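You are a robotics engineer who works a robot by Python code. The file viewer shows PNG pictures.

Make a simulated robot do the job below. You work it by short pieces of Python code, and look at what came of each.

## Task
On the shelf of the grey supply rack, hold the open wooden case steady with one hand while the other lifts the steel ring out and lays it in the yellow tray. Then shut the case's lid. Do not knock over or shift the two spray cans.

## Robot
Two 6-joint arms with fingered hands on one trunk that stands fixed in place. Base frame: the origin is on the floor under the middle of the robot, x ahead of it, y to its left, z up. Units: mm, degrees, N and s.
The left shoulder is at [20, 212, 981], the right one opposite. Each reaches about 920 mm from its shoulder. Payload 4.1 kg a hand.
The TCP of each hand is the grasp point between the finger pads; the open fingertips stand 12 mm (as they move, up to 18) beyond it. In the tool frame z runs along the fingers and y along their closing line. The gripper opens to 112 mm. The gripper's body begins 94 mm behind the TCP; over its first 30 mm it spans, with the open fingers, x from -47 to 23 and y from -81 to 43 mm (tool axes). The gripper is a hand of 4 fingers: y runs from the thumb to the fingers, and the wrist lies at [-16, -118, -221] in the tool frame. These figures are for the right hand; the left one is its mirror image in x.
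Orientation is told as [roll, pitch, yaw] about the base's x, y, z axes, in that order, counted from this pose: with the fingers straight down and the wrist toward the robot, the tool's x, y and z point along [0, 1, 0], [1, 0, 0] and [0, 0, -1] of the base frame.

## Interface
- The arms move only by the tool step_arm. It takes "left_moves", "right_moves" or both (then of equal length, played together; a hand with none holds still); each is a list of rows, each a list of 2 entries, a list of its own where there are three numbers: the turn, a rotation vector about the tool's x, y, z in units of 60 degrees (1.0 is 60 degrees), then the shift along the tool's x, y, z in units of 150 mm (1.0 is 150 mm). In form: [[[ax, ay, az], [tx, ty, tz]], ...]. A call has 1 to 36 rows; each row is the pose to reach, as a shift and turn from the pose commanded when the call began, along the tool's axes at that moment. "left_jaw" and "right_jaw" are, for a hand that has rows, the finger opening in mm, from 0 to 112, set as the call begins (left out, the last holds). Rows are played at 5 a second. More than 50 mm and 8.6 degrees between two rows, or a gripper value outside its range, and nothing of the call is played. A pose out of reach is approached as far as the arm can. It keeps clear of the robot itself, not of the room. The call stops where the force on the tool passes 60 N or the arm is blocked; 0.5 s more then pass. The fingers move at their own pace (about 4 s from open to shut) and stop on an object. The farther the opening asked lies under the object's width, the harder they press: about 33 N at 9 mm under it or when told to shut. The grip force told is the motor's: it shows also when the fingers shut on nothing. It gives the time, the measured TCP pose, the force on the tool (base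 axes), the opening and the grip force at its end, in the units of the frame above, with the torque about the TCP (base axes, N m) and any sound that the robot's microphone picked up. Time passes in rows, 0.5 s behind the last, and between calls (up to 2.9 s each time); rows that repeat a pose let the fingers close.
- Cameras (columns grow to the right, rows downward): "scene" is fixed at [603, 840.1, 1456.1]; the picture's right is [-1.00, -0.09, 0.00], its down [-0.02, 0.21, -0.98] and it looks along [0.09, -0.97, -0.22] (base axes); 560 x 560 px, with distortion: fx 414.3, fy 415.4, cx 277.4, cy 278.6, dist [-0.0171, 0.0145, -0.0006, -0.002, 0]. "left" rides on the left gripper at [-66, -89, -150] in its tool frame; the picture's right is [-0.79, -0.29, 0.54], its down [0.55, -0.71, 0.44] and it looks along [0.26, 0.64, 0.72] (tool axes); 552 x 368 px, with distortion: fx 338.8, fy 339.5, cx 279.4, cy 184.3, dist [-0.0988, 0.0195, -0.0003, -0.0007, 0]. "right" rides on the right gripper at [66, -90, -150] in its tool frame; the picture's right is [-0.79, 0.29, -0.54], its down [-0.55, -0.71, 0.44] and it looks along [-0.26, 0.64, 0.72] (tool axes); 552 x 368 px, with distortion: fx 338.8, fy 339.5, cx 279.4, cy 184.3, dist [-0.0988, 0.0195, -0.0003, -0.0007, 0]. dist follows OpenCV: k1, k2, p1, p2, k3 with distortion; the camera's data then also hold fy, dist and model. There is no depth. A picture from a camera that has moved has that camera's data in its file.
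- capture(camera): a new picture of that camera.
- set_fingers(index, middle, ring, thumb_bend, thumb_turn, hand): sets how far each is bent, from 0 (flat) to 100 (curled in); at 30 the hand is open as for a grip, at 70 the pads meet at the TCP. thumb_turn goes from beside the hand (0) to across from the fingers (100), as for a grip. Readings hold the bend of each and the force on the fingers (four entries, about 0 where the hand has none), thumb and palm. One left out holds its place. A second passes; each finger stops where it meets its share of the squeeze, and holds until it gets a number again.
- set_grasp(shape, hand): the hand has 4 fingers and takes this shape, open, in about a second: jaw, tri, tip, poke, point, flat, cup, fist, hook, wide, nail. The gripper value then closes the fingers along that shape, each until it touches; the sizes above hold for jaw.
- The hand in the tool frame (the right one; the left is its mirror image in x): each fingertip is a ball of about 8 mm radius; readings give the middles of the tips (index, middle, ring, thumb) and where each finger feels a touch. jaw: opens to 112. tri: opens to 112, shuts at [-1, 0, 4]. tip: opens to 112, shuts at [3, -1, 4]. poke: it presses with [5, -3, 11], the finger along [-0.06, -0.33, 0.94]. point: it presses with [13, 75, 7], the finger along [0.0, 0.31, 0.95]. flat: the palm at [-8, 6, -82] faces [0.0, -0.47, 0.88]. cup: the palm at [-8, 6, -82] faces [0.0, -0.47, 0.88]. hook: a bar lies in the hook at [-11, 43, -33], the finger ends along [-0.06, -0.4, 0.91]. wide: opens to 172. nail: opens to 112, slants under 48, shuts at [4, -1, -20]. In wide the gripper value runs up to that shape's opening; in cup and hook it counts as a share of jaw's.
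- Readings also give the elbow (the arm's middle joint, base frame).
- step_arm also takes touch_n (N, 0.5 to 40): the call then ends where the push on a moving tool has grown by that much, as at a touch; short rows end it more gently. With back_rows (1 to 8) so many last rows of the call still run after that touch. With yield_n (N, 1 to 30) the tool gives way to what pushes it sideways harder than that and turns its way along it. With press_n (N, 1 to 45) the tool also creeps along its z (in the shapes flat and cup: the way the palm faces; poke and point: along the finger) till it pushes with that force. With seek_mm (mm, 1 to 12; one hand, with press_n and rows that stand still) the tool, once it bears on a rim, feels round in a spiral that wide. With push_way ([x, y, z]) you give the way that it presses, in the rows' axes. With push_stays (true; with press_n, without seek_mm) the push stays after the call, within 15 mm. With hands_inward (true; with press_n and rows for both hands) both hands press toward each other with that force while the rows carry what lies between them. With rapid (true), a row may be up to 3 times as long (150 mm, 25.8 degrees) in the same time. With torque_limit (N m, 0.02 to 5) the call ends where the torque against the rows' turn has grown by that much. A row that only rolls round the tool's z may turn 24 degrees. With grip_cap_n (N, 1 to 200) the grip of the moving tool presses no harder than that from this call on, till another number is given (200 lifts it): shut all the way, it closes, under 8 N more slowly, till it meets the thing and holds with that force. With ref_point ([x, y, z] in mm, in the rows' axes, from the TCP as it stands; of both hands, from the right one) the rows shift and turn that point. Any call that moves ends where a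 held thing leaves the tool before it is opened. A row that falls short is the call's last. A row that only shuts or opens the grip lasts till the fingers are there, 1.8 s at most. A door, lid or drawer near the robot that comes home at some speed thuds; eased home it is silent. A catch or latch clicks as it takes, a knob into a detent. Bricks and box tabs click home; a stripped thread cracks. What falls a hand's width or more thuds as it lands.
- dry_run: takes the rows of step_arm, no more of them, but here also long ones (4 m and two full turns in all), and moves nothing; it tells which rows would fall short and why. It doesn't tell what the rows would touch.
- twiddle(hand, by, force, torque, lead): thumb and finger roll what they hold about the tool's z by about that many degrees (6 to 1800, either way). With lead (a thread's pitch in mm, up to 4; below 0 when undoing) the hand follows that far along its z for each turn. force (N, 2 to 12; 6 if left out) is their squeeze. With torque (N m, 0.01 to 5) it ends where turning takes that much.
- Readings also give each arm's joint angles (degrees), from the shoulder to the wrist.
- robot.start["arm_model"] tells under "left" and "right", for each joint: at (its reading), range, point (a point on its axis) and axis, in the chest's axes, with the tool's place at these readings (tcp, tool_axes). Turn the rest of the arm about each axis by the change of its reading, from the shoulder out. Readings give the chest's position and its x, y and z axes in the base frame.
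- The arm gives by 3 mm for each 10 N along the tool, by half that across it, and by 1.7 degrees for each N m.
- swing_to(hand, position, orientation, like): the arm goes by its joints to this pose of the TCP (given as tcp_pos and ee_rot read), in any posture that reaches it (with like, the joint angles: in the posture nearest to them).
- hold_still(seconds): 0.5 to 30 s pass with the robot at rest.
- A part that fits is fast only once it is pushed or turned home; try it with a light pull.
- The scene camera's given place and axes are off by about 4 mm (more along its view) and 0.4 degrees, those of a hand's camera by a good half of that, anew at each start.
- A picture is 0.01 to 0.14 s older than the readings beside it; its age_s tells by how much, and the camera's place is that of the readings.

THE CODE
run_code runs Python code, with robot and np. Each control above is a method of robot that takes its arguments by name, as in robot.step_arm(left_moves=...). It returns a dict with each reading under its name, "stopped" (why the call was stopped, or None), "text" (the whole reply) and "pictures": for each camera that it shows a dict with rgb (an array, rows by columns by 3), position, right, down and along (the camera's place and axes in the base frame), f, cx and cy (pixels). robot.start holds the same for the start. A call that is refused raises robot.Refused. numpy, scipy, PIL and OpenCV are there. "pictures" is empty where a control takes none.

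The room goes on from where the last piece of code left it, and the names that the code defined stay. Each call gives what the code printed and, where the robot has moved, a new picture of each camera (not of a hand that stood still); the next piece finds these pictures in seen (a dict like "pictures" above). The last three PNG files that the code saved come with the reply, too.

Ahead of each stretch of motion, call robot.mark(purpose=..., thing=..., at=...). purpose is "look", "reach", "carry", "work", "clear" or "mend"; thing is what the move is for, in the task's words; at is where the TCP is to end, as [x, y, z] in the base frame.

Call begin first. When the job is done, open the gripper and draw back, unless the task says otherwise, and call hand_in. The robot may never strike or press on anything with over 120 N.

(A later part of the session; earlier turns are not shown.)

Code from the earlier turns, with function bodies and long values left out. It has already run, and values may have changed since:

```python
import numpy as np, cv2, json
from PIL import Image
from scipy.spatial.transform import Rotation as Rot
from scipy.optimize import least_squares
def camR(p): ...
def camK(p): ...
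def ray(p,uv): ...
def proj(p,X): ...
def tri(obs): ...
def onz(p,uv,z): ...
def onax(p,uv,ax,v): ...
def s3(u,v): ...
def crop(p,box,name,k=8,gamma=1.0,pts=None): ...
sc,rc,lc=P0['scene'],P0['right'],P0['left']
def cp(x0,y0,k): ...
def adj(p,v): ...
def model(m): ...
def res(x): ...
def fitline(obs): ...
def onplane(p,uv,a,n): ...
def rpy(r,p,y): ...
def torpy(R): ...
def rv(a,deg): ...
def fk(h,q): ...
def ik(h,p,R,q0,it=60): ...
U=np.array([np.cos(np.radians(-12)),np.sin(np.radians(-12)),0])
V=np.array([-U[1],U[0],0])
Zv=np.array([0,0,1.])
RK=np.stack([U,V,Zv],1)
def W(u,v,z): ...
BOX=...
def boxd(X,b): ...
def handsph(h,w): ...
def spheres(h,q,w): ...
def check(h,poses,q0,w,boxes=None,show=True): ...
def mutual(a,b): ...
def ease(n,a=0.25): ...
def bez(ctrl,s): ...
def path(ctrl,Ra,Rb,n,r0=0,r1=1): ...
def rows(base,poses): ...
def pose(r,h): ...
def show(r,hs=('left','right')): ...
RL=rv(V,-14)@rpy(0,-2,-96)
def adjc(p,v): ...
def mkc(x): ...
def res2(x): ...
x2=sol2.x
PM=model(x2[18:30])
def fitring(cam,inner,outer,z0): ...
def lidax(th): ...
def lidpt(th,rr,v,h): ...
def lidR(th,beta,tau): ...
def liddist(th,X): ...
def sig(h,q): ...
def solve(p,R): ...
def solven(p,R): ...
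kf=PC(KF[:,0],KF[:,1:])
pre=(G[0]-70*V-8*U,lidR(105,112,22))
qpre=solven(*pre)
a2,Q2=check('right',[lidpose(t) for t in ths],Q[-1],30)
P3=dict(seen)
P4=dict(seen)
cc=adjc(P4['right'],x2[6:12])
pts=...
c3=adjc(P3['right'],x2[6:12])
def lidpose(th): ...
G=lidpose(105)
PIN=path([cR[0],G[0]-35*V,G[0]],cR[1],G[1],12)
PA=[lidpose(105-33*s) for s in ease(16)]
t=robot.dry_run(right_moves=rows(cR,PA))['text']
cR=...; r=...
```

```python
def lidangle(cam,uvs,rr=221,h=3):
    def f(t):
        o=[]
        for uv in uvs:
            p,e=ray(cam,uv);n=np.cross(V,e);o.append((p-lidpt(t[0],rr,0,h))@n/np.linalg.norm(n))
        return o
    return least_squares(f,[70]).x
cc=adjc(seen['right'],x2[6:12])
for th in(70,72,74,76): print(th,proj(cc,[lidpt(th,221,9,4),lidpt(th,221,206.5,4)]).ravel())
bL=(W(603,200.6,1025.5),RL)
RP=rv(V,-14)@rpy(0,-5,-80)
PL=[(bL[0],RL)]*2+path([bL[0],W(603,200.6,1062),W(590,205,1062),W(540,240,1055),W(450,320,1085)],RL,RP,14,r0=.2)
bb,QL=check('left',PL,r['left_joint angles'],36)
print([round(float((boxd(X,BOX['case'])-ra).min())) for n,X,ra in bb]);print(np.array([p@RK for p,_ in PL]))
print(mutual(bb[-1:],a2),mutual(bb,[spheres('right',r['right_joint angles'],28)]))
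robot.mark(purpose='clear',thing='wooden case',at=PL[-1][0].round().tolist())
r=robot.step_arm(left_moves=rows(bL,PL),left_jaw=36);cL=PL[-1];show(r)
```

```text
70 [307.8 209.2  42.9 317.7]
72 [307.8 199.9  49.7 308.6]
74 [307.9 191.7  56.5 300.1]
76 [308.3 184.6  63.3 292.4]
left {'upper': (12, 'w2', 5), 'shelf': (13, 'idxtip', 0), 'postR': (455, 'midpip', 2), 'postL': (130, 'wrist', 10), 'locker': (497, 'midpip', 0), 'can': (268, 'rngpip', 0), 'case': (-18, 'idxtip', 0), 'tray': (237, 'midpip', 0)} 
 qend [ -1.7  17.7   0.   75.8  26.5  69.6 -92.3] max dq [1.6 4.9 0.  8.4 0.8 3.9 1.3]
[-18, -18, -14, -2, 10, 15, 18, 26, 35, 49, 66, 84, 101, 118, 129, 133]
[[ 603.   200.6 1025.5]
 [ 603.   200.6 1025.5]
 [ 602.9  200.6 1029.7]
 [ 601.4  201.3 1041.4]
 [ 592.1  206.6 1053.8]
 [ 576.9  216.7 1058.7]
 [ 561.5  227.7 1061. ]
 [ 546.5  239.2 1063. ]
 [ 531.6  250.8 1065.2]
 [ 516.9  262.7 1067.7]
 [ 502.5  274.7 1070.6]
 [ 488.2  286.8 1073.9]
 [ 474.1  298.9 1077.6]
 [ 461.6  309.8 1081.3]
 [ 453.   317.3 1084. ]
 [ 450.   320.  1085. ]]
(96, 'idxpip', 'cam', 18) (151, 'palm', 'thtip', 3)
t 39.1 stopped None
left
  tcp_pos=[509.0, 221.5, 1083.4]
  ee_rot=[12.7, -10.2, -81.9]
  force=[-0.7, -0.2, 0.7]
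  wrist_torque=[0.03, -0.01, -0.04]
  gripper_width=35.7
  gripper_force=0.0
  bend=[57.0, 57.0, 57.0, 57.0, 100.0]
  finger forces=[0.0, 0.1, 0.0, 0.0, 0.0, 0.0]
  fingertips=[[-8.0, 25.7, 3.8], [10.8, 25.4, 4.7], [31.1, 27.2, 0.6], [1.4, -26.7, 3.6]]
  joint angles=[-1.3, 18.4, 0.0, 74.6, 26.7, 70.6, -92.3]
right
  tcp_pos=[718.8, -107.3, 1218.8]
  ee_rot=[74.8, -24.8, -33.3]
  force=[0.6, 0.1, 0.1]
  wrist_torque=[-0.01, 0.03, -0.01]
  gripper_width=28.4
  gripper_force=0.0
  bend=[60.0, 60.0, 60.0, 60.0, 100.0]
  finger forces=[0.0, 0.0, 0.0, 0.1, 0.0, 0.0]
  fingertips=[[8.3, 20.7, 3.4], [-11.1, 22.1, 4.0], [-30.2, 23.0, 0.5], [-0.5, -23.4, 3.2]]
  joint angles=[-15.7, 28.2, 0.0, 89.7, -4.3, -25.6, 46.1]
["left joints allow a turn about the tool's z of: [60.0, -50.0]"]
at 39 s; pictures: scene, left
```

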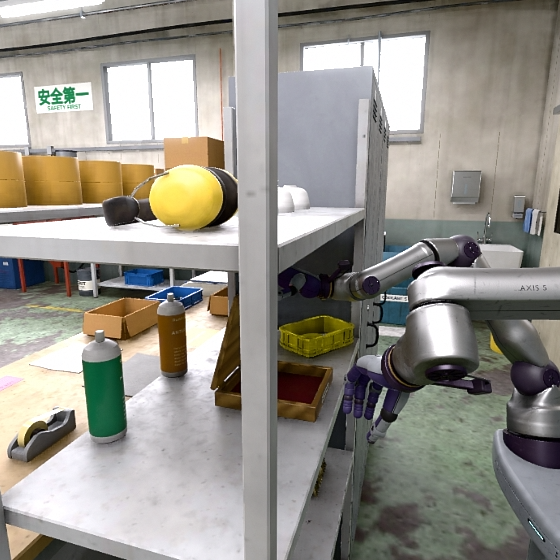

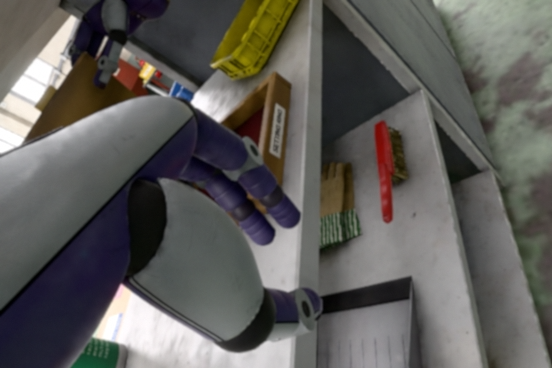

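```python
PA=[lidpose(72-60*s) for s in ease(26)]
t=robot.dry_run(right_moves=rows(cR,PA))['text'];print(t)
print(max(np.degrees(Rot.from_matrix(PA[i][1].T@PA[i+1][1]).magnitude()) for i in range(len(PA)-1)))
if 'fall short' not in t:
    robot.mark(purpose='work',thing="shut the case's lid",at=PA[-1][0].round().tolist())
    r=robot.step_arm(right_moves=rows(cR,PA));cR=PA[-1];show(r,['right'])
    cl=robot.capture(camera='left')['pictures']['left'];crop(cl,(150,0,370,200),'a.png',6,0.6)
```

```text
every row is in reach
right fingertips at the last pose, as now bent (base frame): [[611.0, -12.0, 1091.0], [609.0, -31.0, 1091.0], [605.0, -50.0, 1094.0], [583.0, -16.0, 1057.0]]
5.809940408062042
t 44.7 stopped None
right
  tcp_pos=[593.3, -18.1, 1075.9]
  ee_rot=[1.6, -52.3, -9.2]
  force=[-0.4, -0.6, -0.1]
  wrist_torque=[-0.01, -0.04, -0.01]
  gripper_width=27.9
  gripper_force=0.1
  bend=[60.0, 60.0, 60.0, 61.0, 100.0]
  finger forces=[0.0, 0.1, 0.0, 0.1, 0.8, 0.0]
  fingertips=[[8.3, 20.7, 3.4], [-11.1, 22.1, 4.0], [-30.2, 23.0, 0.5], [0.3, -22.8, 3.0]]
  joint angles=[-41.9, 34.9, 0.0, 106.2, 55.3, -67.8, -50.0]
['right_touch: [-, -, -, [-0.3, -20.9, -12.3]]', "right joints allow a turn about the tool's z of: [200.0, -60.0]"]
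at 45 s; pictures: scene, right, a.png
```

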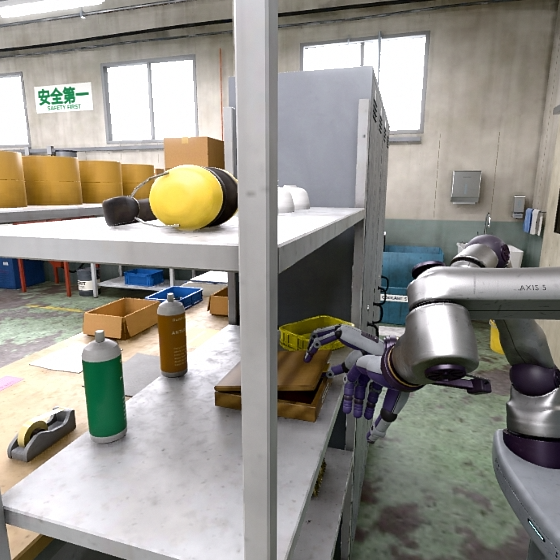

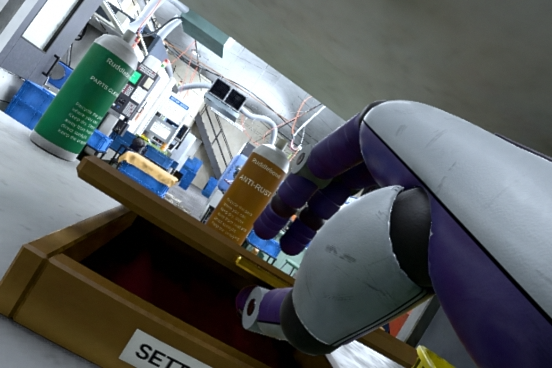

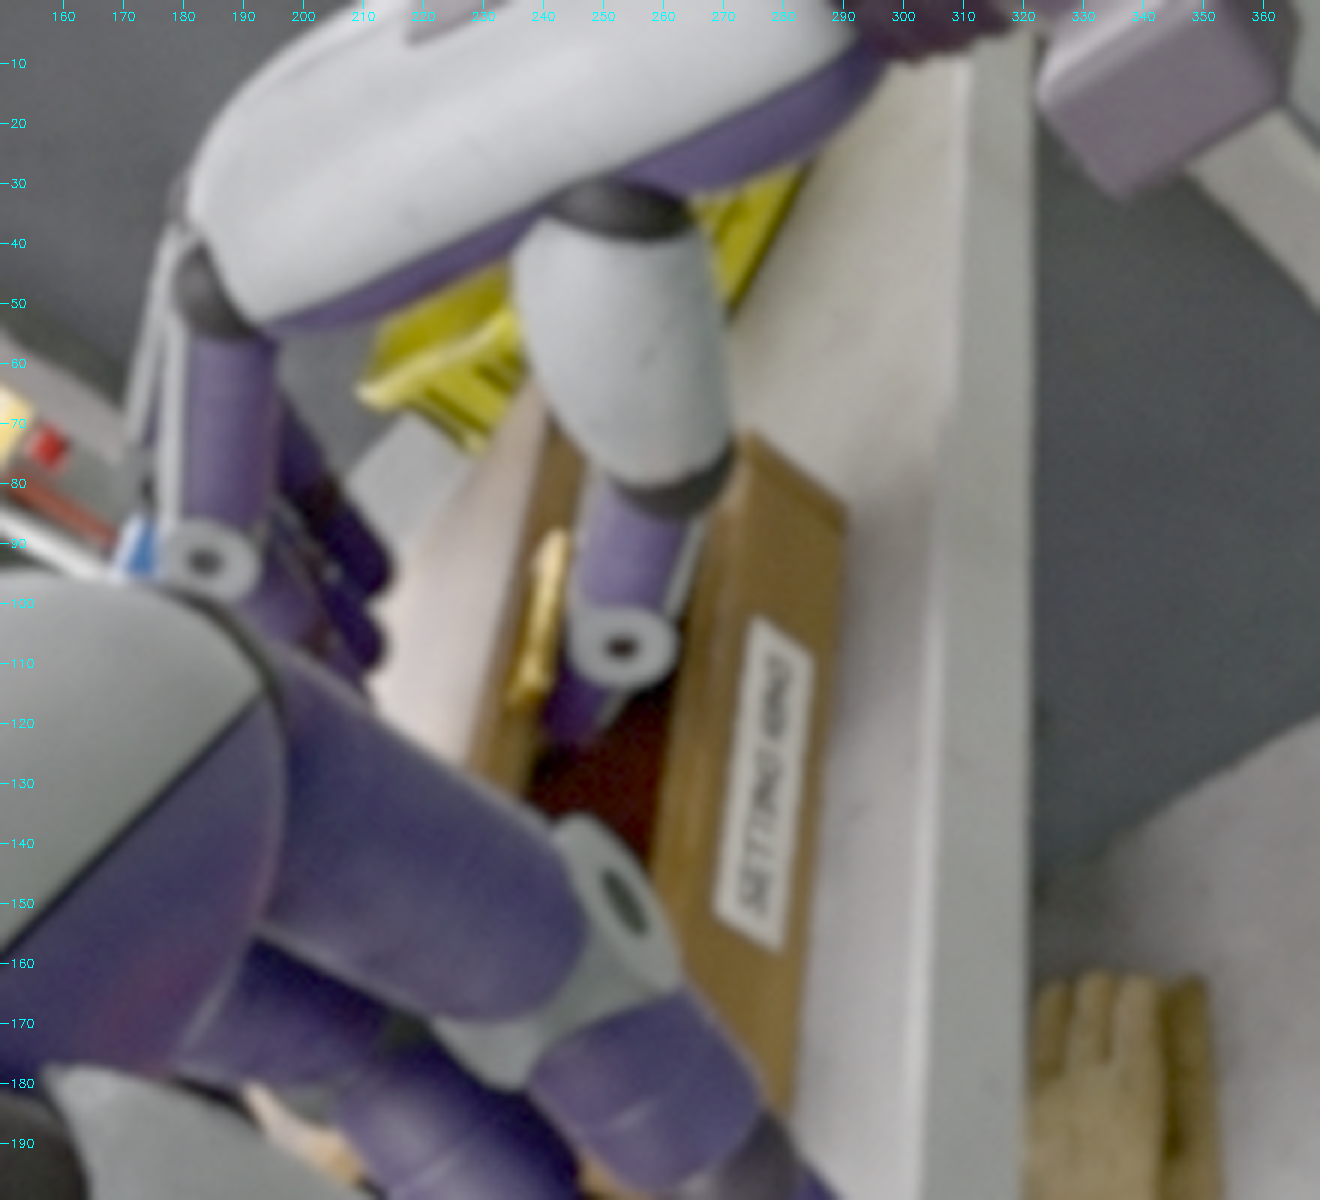

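```python
P5=dict(seen);cc=adjc(P5['right'],x2[6:12]);cl5=adjc(cl,x2[12:18])
p,R=pose(r,'right');TH=p+R@np.array(r['right_fingertips'][3]);print('thumb',TH@RK,'cmd',(cR[0]+cR[1]@np.array(r['right_fingertips'][3]))@RK,(p+R@np.array([-0.3,-20.9,-12.3]))@RK)
pts=[W(561,v,z) for v in(206.5,180,150,120,90,60,30,9) for z in(1000,1031)]+[lidpt(10,221,v,h) for v in(9,206.5) for h in(0,10)]+[lidpt(10,231,v,5) for v in(88,128)]+[TH]
crop(cc,(0,140,310,368),'a.png',5,0.55,pts=pts)
crop(cl5,(210,50,310,170),'b.png',10,0.6,pts=pts)
```

```text
thumb [ 572.5  105.5 1056. ] cmd [ 573.4  105.8 1056.7] [ 561.7  103.9 1066.9]
at 45 s; pictures: a.png, b.png
```

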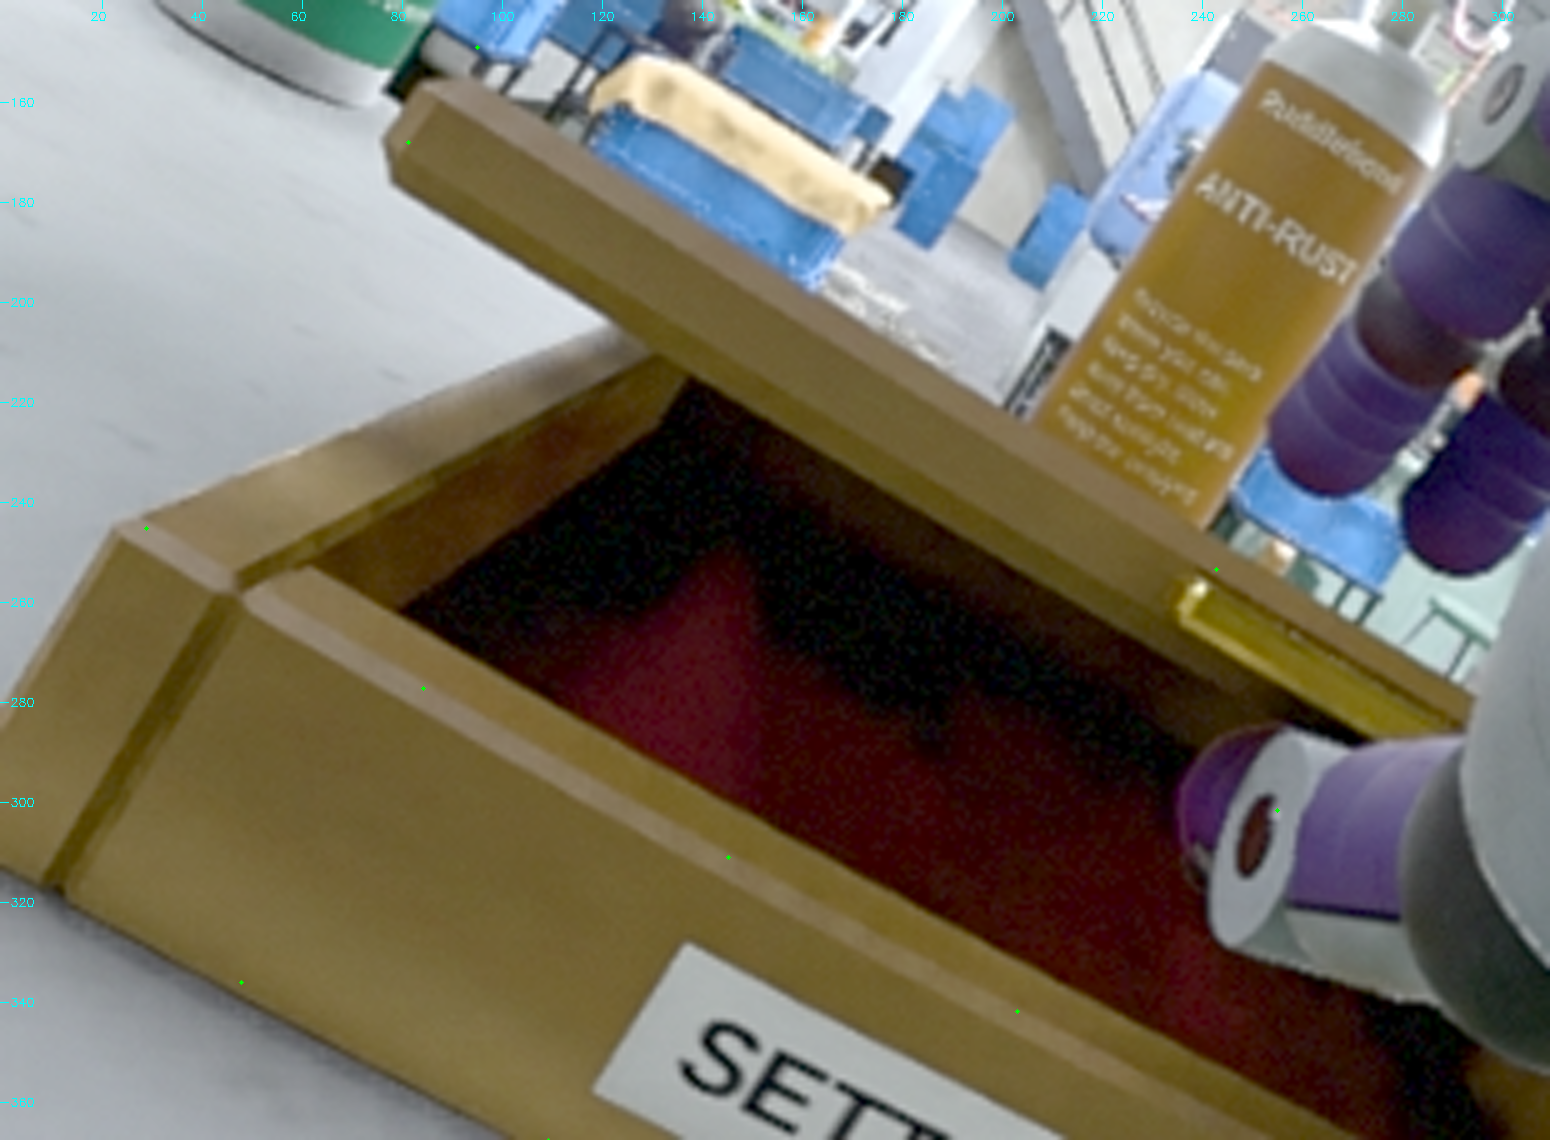

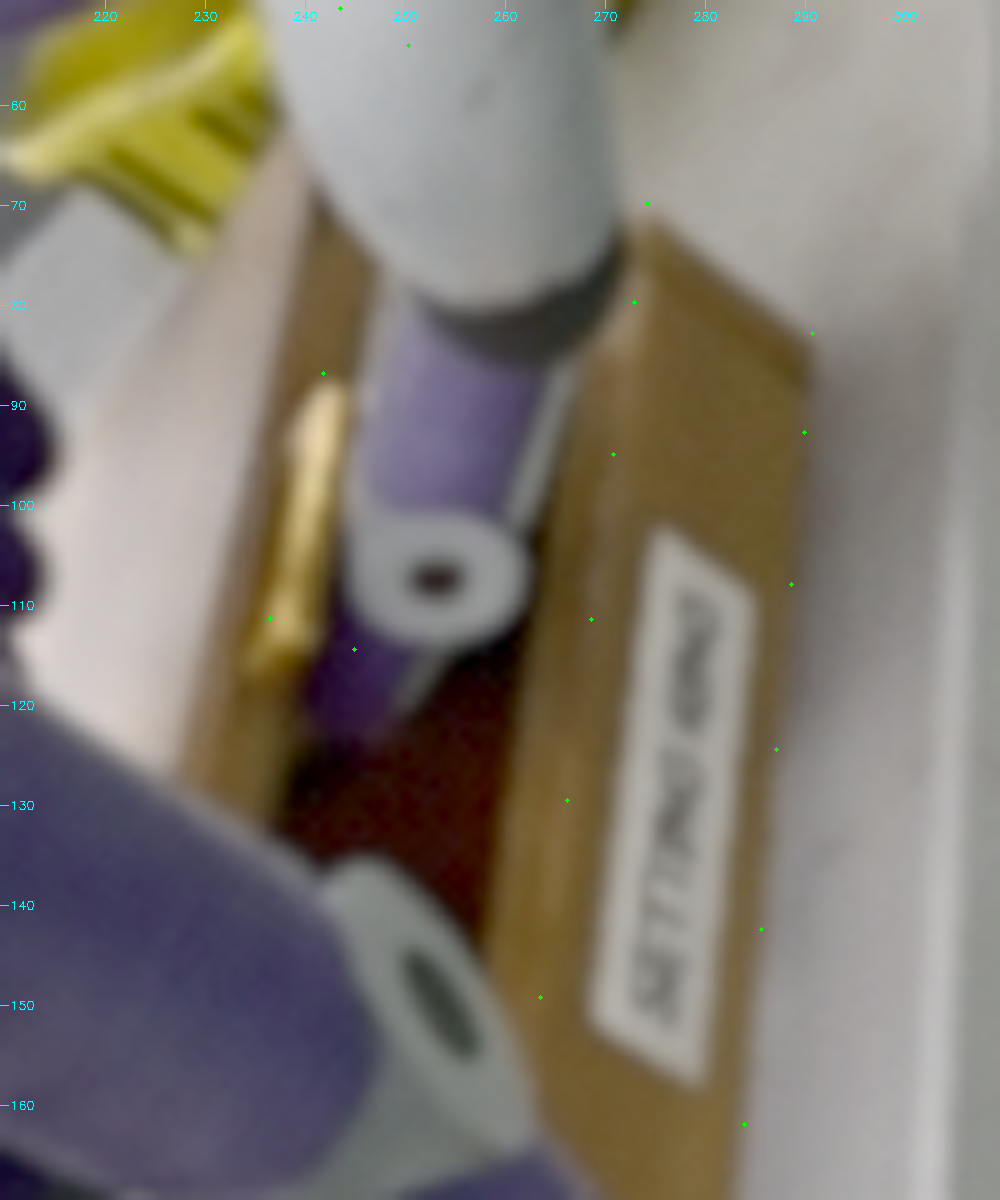

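```python
T0=W(573,105.6,1056.3)
way=[(570,1055.5),(565,1053.5),(559,1050.5),(554.5,1047),(551.8,1043),(550.8,1039),(550.6,1035.5),(550.6,1032.5),(550.6,1030),(550.6,1028),(550.6,1026),(550.4,1024),(550,1022)]
PA=[(cR[0]+W(u,106,z)-T0,cR[1]) for u,z in way]
robot.mark(purpose='work',thing="shut the case's lid",at=PA[-1][0].round().tolist())
r=robot.step_arm(right_moves=rows(cR,PA));cR=PA[-1];show(r,['right'])
cl=robot.capture(camera='left')['pictures']['left'];crop(cl,(190,20,340,180),'a.png',7,0.6)
```

```text
t 47.5 stopped None
right
  tcp_pos=[573.1, -12.3, 1042.4]
  ee_rot=[1.6, -52.3, -9.2]
  force=[-0.2, -0.1, 0.2]
  wrist_torque=[0.04, -0.02, 0.02]
  gripper_width=29.5
  gripper_force=0.0
  bend=[60.0, 60.0, 60.0, 59.0, 100.0]
  finger forces=[0.0, 0.0, 0.0, 0.1, 0.1, 0.0]
  fingertips=[[8.3, 20.7, 3.4], [-11.1, 22.1, 4.0], [-30.2, 23.0, 0.5], [0.3, -22.8, 3.0]]
  joint angles=[-43.5, 37.7, 0.0, 112.1, 54.4, -73.5, -43.1]
["right joints allow a turn about the tool's z of: [200.0, -70.0]"]
at 48 s; pictures: scene, right, a.png
```

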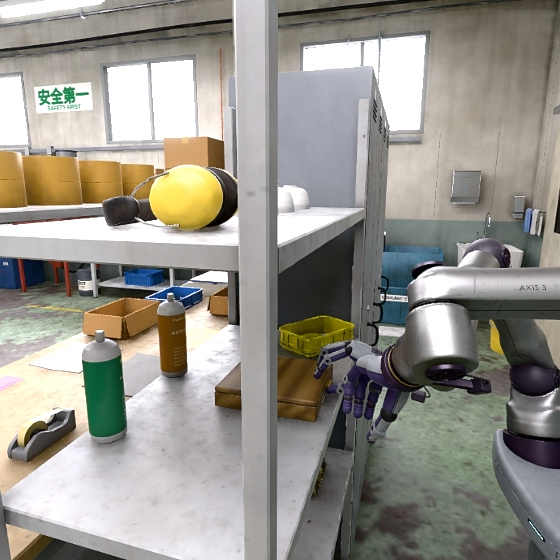

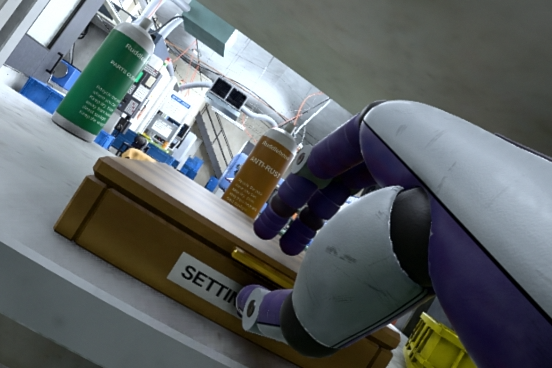

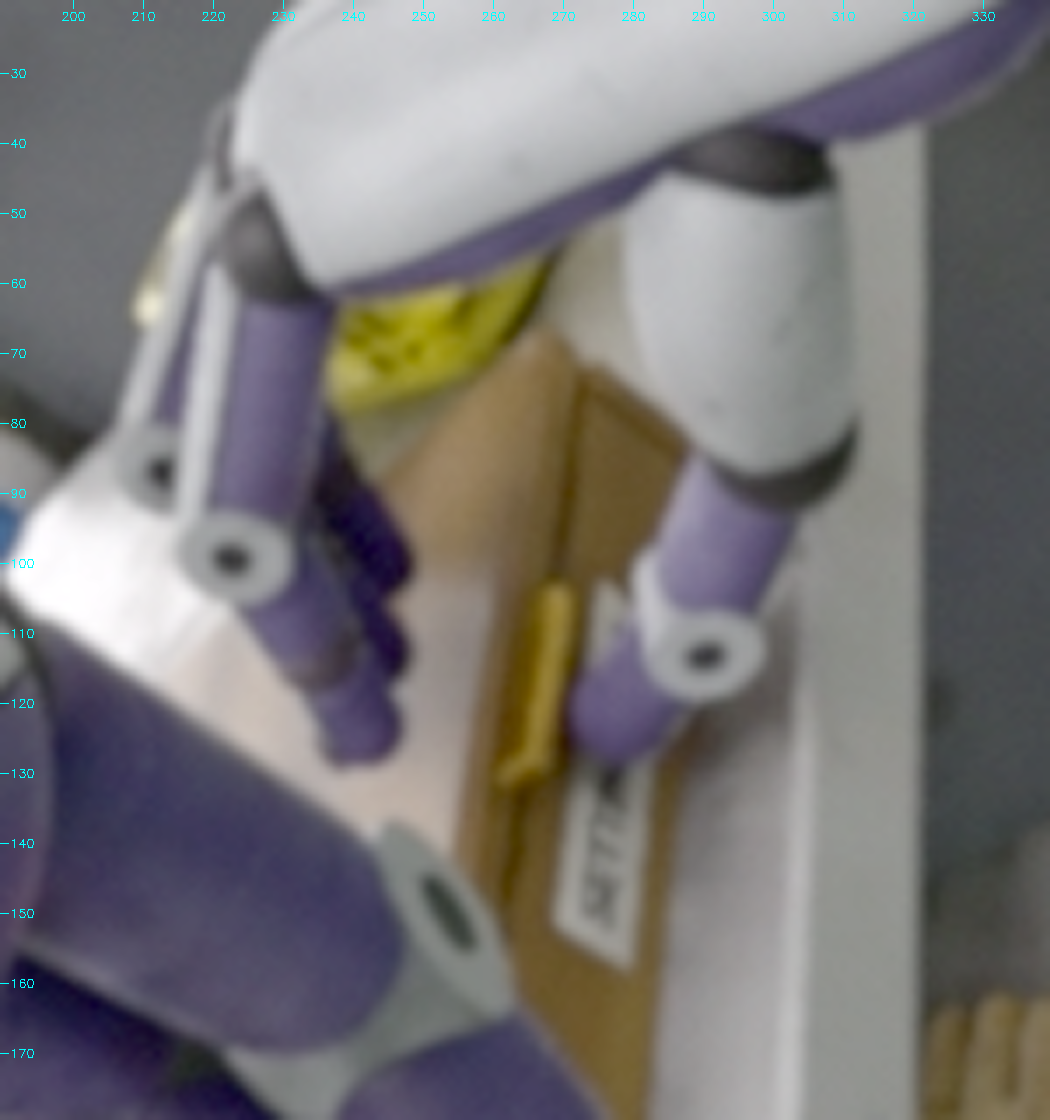

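```python
cc=adjc(seen['right'],x2[6:12])
crop(cc,(40,140,260,320),'a.png',7,0.55,pts=[W(561,v,z) for v in(206.5,170,140) for z in(1000,1031,1041)])
RE=rpy(0,-50,-6)
PO=path([cR[0],cR[0]-60*U,cR[0]-85*U+30*Zv-10*V,W(465,20,1150)],cR[1],RE,12)
a,Q=check('right',PO,r['right_joint angles'],np.linspace(28,80,12));print(mutual(a,[spheres('left',r['left_joint angles'],36)]))
print([round(float((liddist(0,X)-rr).min())) for n,X,rr in a],fk('right',Q[-1])[2][5])
print(robot.dry_run(right_moves=rows(cR,PO))['text'])
```

```text
right {'upper': (148, 'midpip', 11), 'shelf': (14, 'thtip', 1), 'postR': (285, 'rngpip', 11), 'postL': (398, 'cam', 0), 'locker': (317, 'elbow', 0), 'can': (328, 'midtip', 0), 'case': (8, 'thtip', 0), 'tray': (140, 'rngtip', 7)} 
 qend [-52.1   8.5   0.  123.6  68.5 -66.8 -63.6] max dq [2.1 3.7 0.  2.2 1.9 1.8 3.5]
(121, 'cam', 'idxpip', 0)
[2, 12, 19, 33, 51, 69, 86, 103, 117, 128, 134, 137] [ 213.1  -67.9 1201.8]
every row is in reach
right fingertips at the last pose, as now bent (base frame): [[476.0, -71.0, 1164.0], [475.0, -90.0, 1164.0], [471.0, -109.0, 1167.0], [447.0, -76.0, 1131.0]]
at 48 s; pictures: scene, a.png
```

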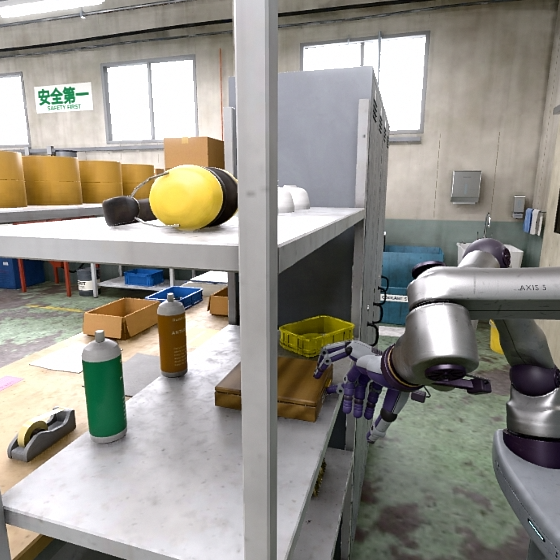

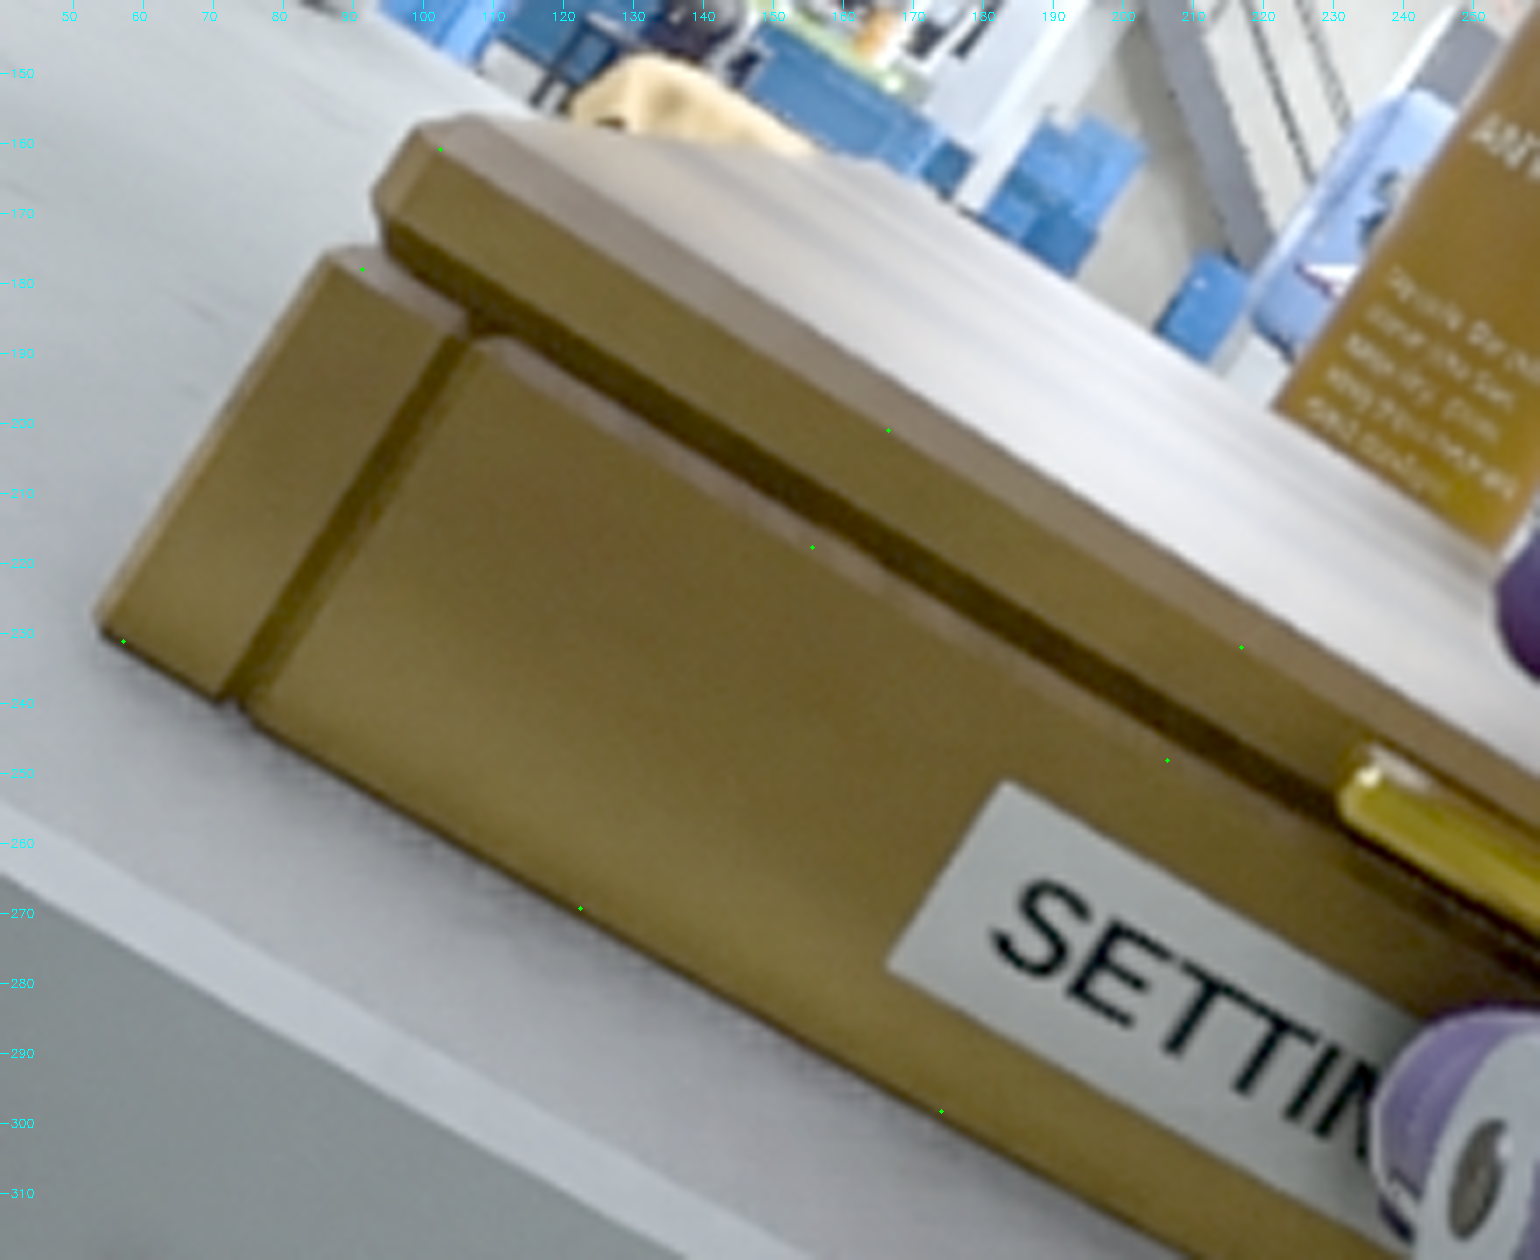

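```python
robot.mark(purpose='clear',thing="the case's lid",at=PO[-1][0].round().tolist())
r=robot.step_arm(right_moves=rows(cR,PO),right_jaw=80);cR=PO[-1];show(r)
s=robot.capture(camera='scene')['pictures']['scene']
im=np.vstack([np.asarray(q['rgb'])[260:460,60:380] for q in(sc,s)]).astype(np.uint8)
Image.fromarray(cv2.resize(im,None,fx=3.5,fy=3.5,interpolation=cv2.INTER_CUBIC)).save('cmp.png')
```

```text
t 50.2 stopped None
left
  tcp_pos=[509.2, 221.1, 1083.5]
  ee_rot=[12.7, -10.3, -81.9]
  force=[0.6, 0.4, -1.0]
  wrist_torque=[0.0, -0.04, -0.02]
  gripper_width=35.7
  gripper_force=0.0
  bend=[57.0, 57.0, 57.0, 57.0, 100.0]
  finger forces=[0.0, 0.0, 0.0, 0.0, 0.1, 0.1]
  fingertips=[[-8.0, 25.7, 3.8], [10.8, 25.4, 4.7], [31.1, 27.2, 0.6], [1.4, -26.7, 3.6]]
  joint angles=[-1.3, 18.5, 0.0, 74.5, 26.7, 70.6, -92.3]
right
  tcp_pos=[459.2, -76.7, 1150.6]
  ee_rot=[0.2, -49.8, -6.3]
  force=[0.3, -0.2, 0.2]
  wrist_torque=[0.02, -0.01, 0.0]
  gripper_width=78.4
  gripper_force=0.0
  bend=[41.0, 41.0, 42.0, 42.0, 99.0]
  finger forces=[0.0, 0.0, 0.0, 0.0, 0.0, 0.0]
  fingertips=[[9.2, 46.6, 4.9], [-11.1, 48.0, 4.2], [-33.4, 48.4, 1.1], [0.0, -49.5, 3.6]]
  joint angles=[-52.2, 8.6, 0.0, 123.3, 68.8, -67.0, -63.8]
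["right joints allow a turn about the tool's z of: [200.0, -50.0]"]
at 50 s; pictures: scene, right, cmp.png
```

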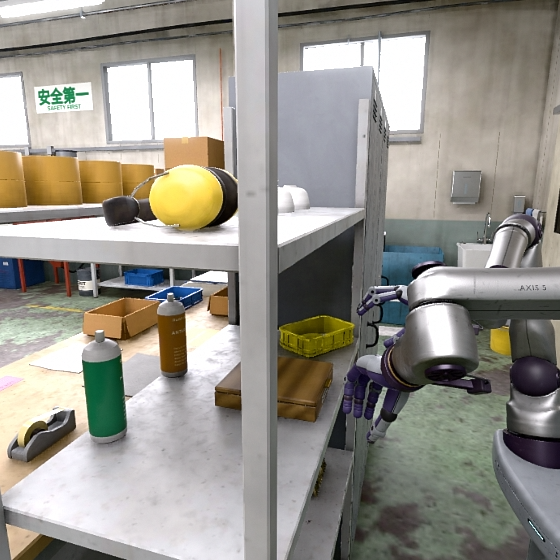

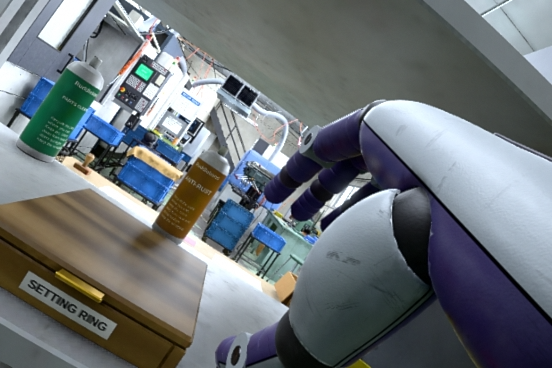

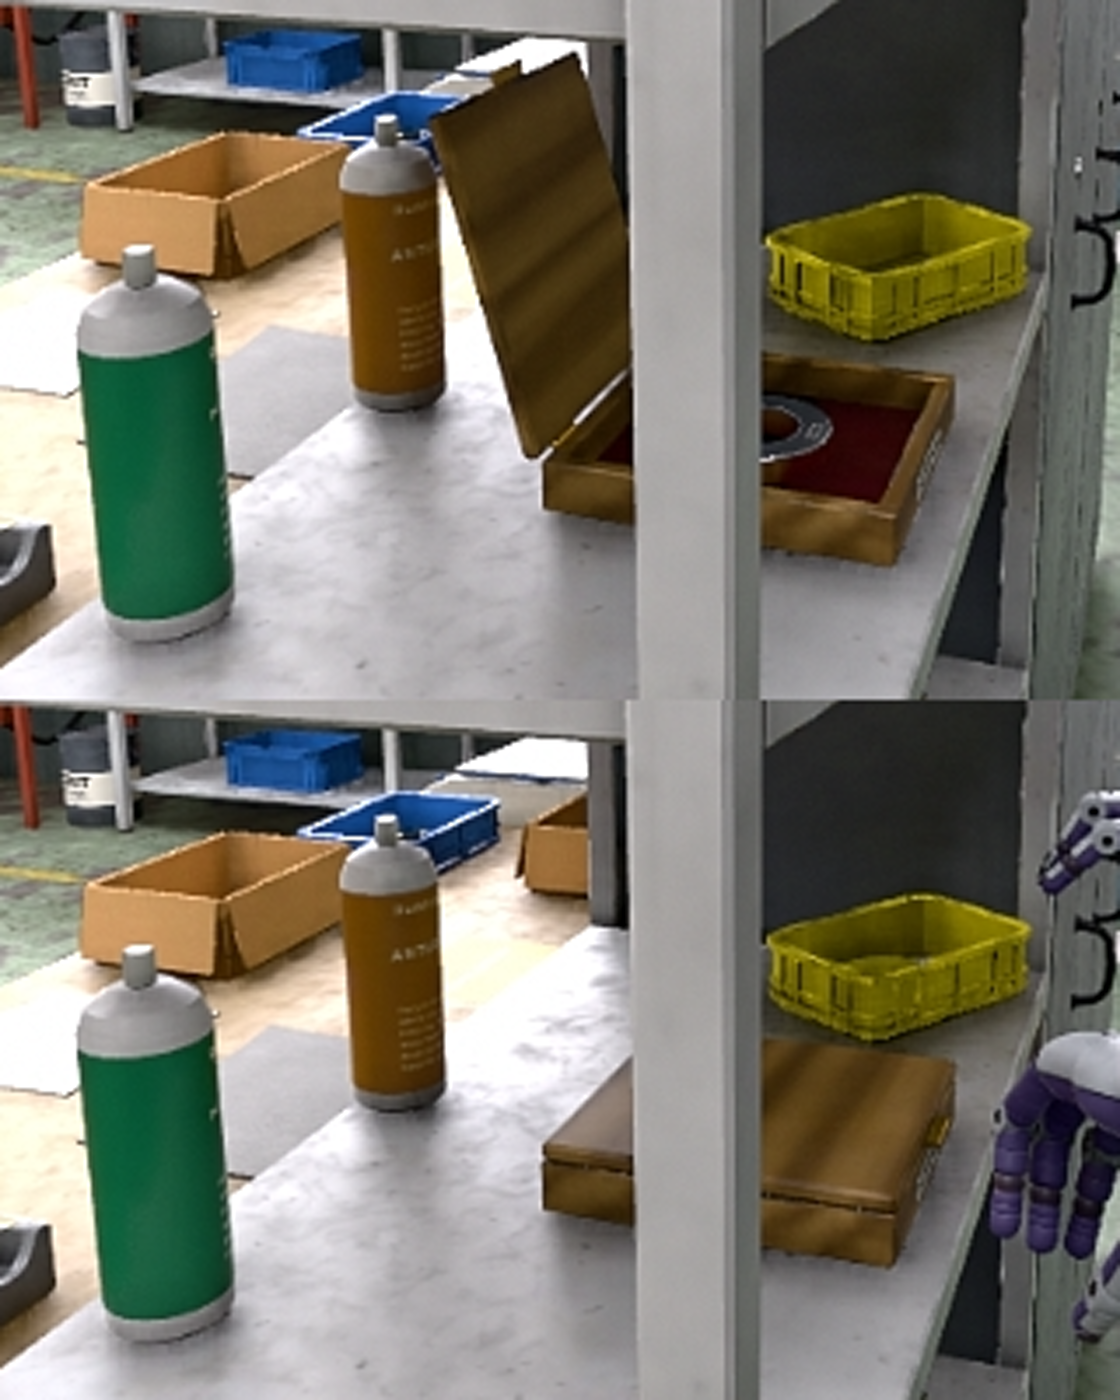

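Request:
hand_in()

```text
Handed in.
```

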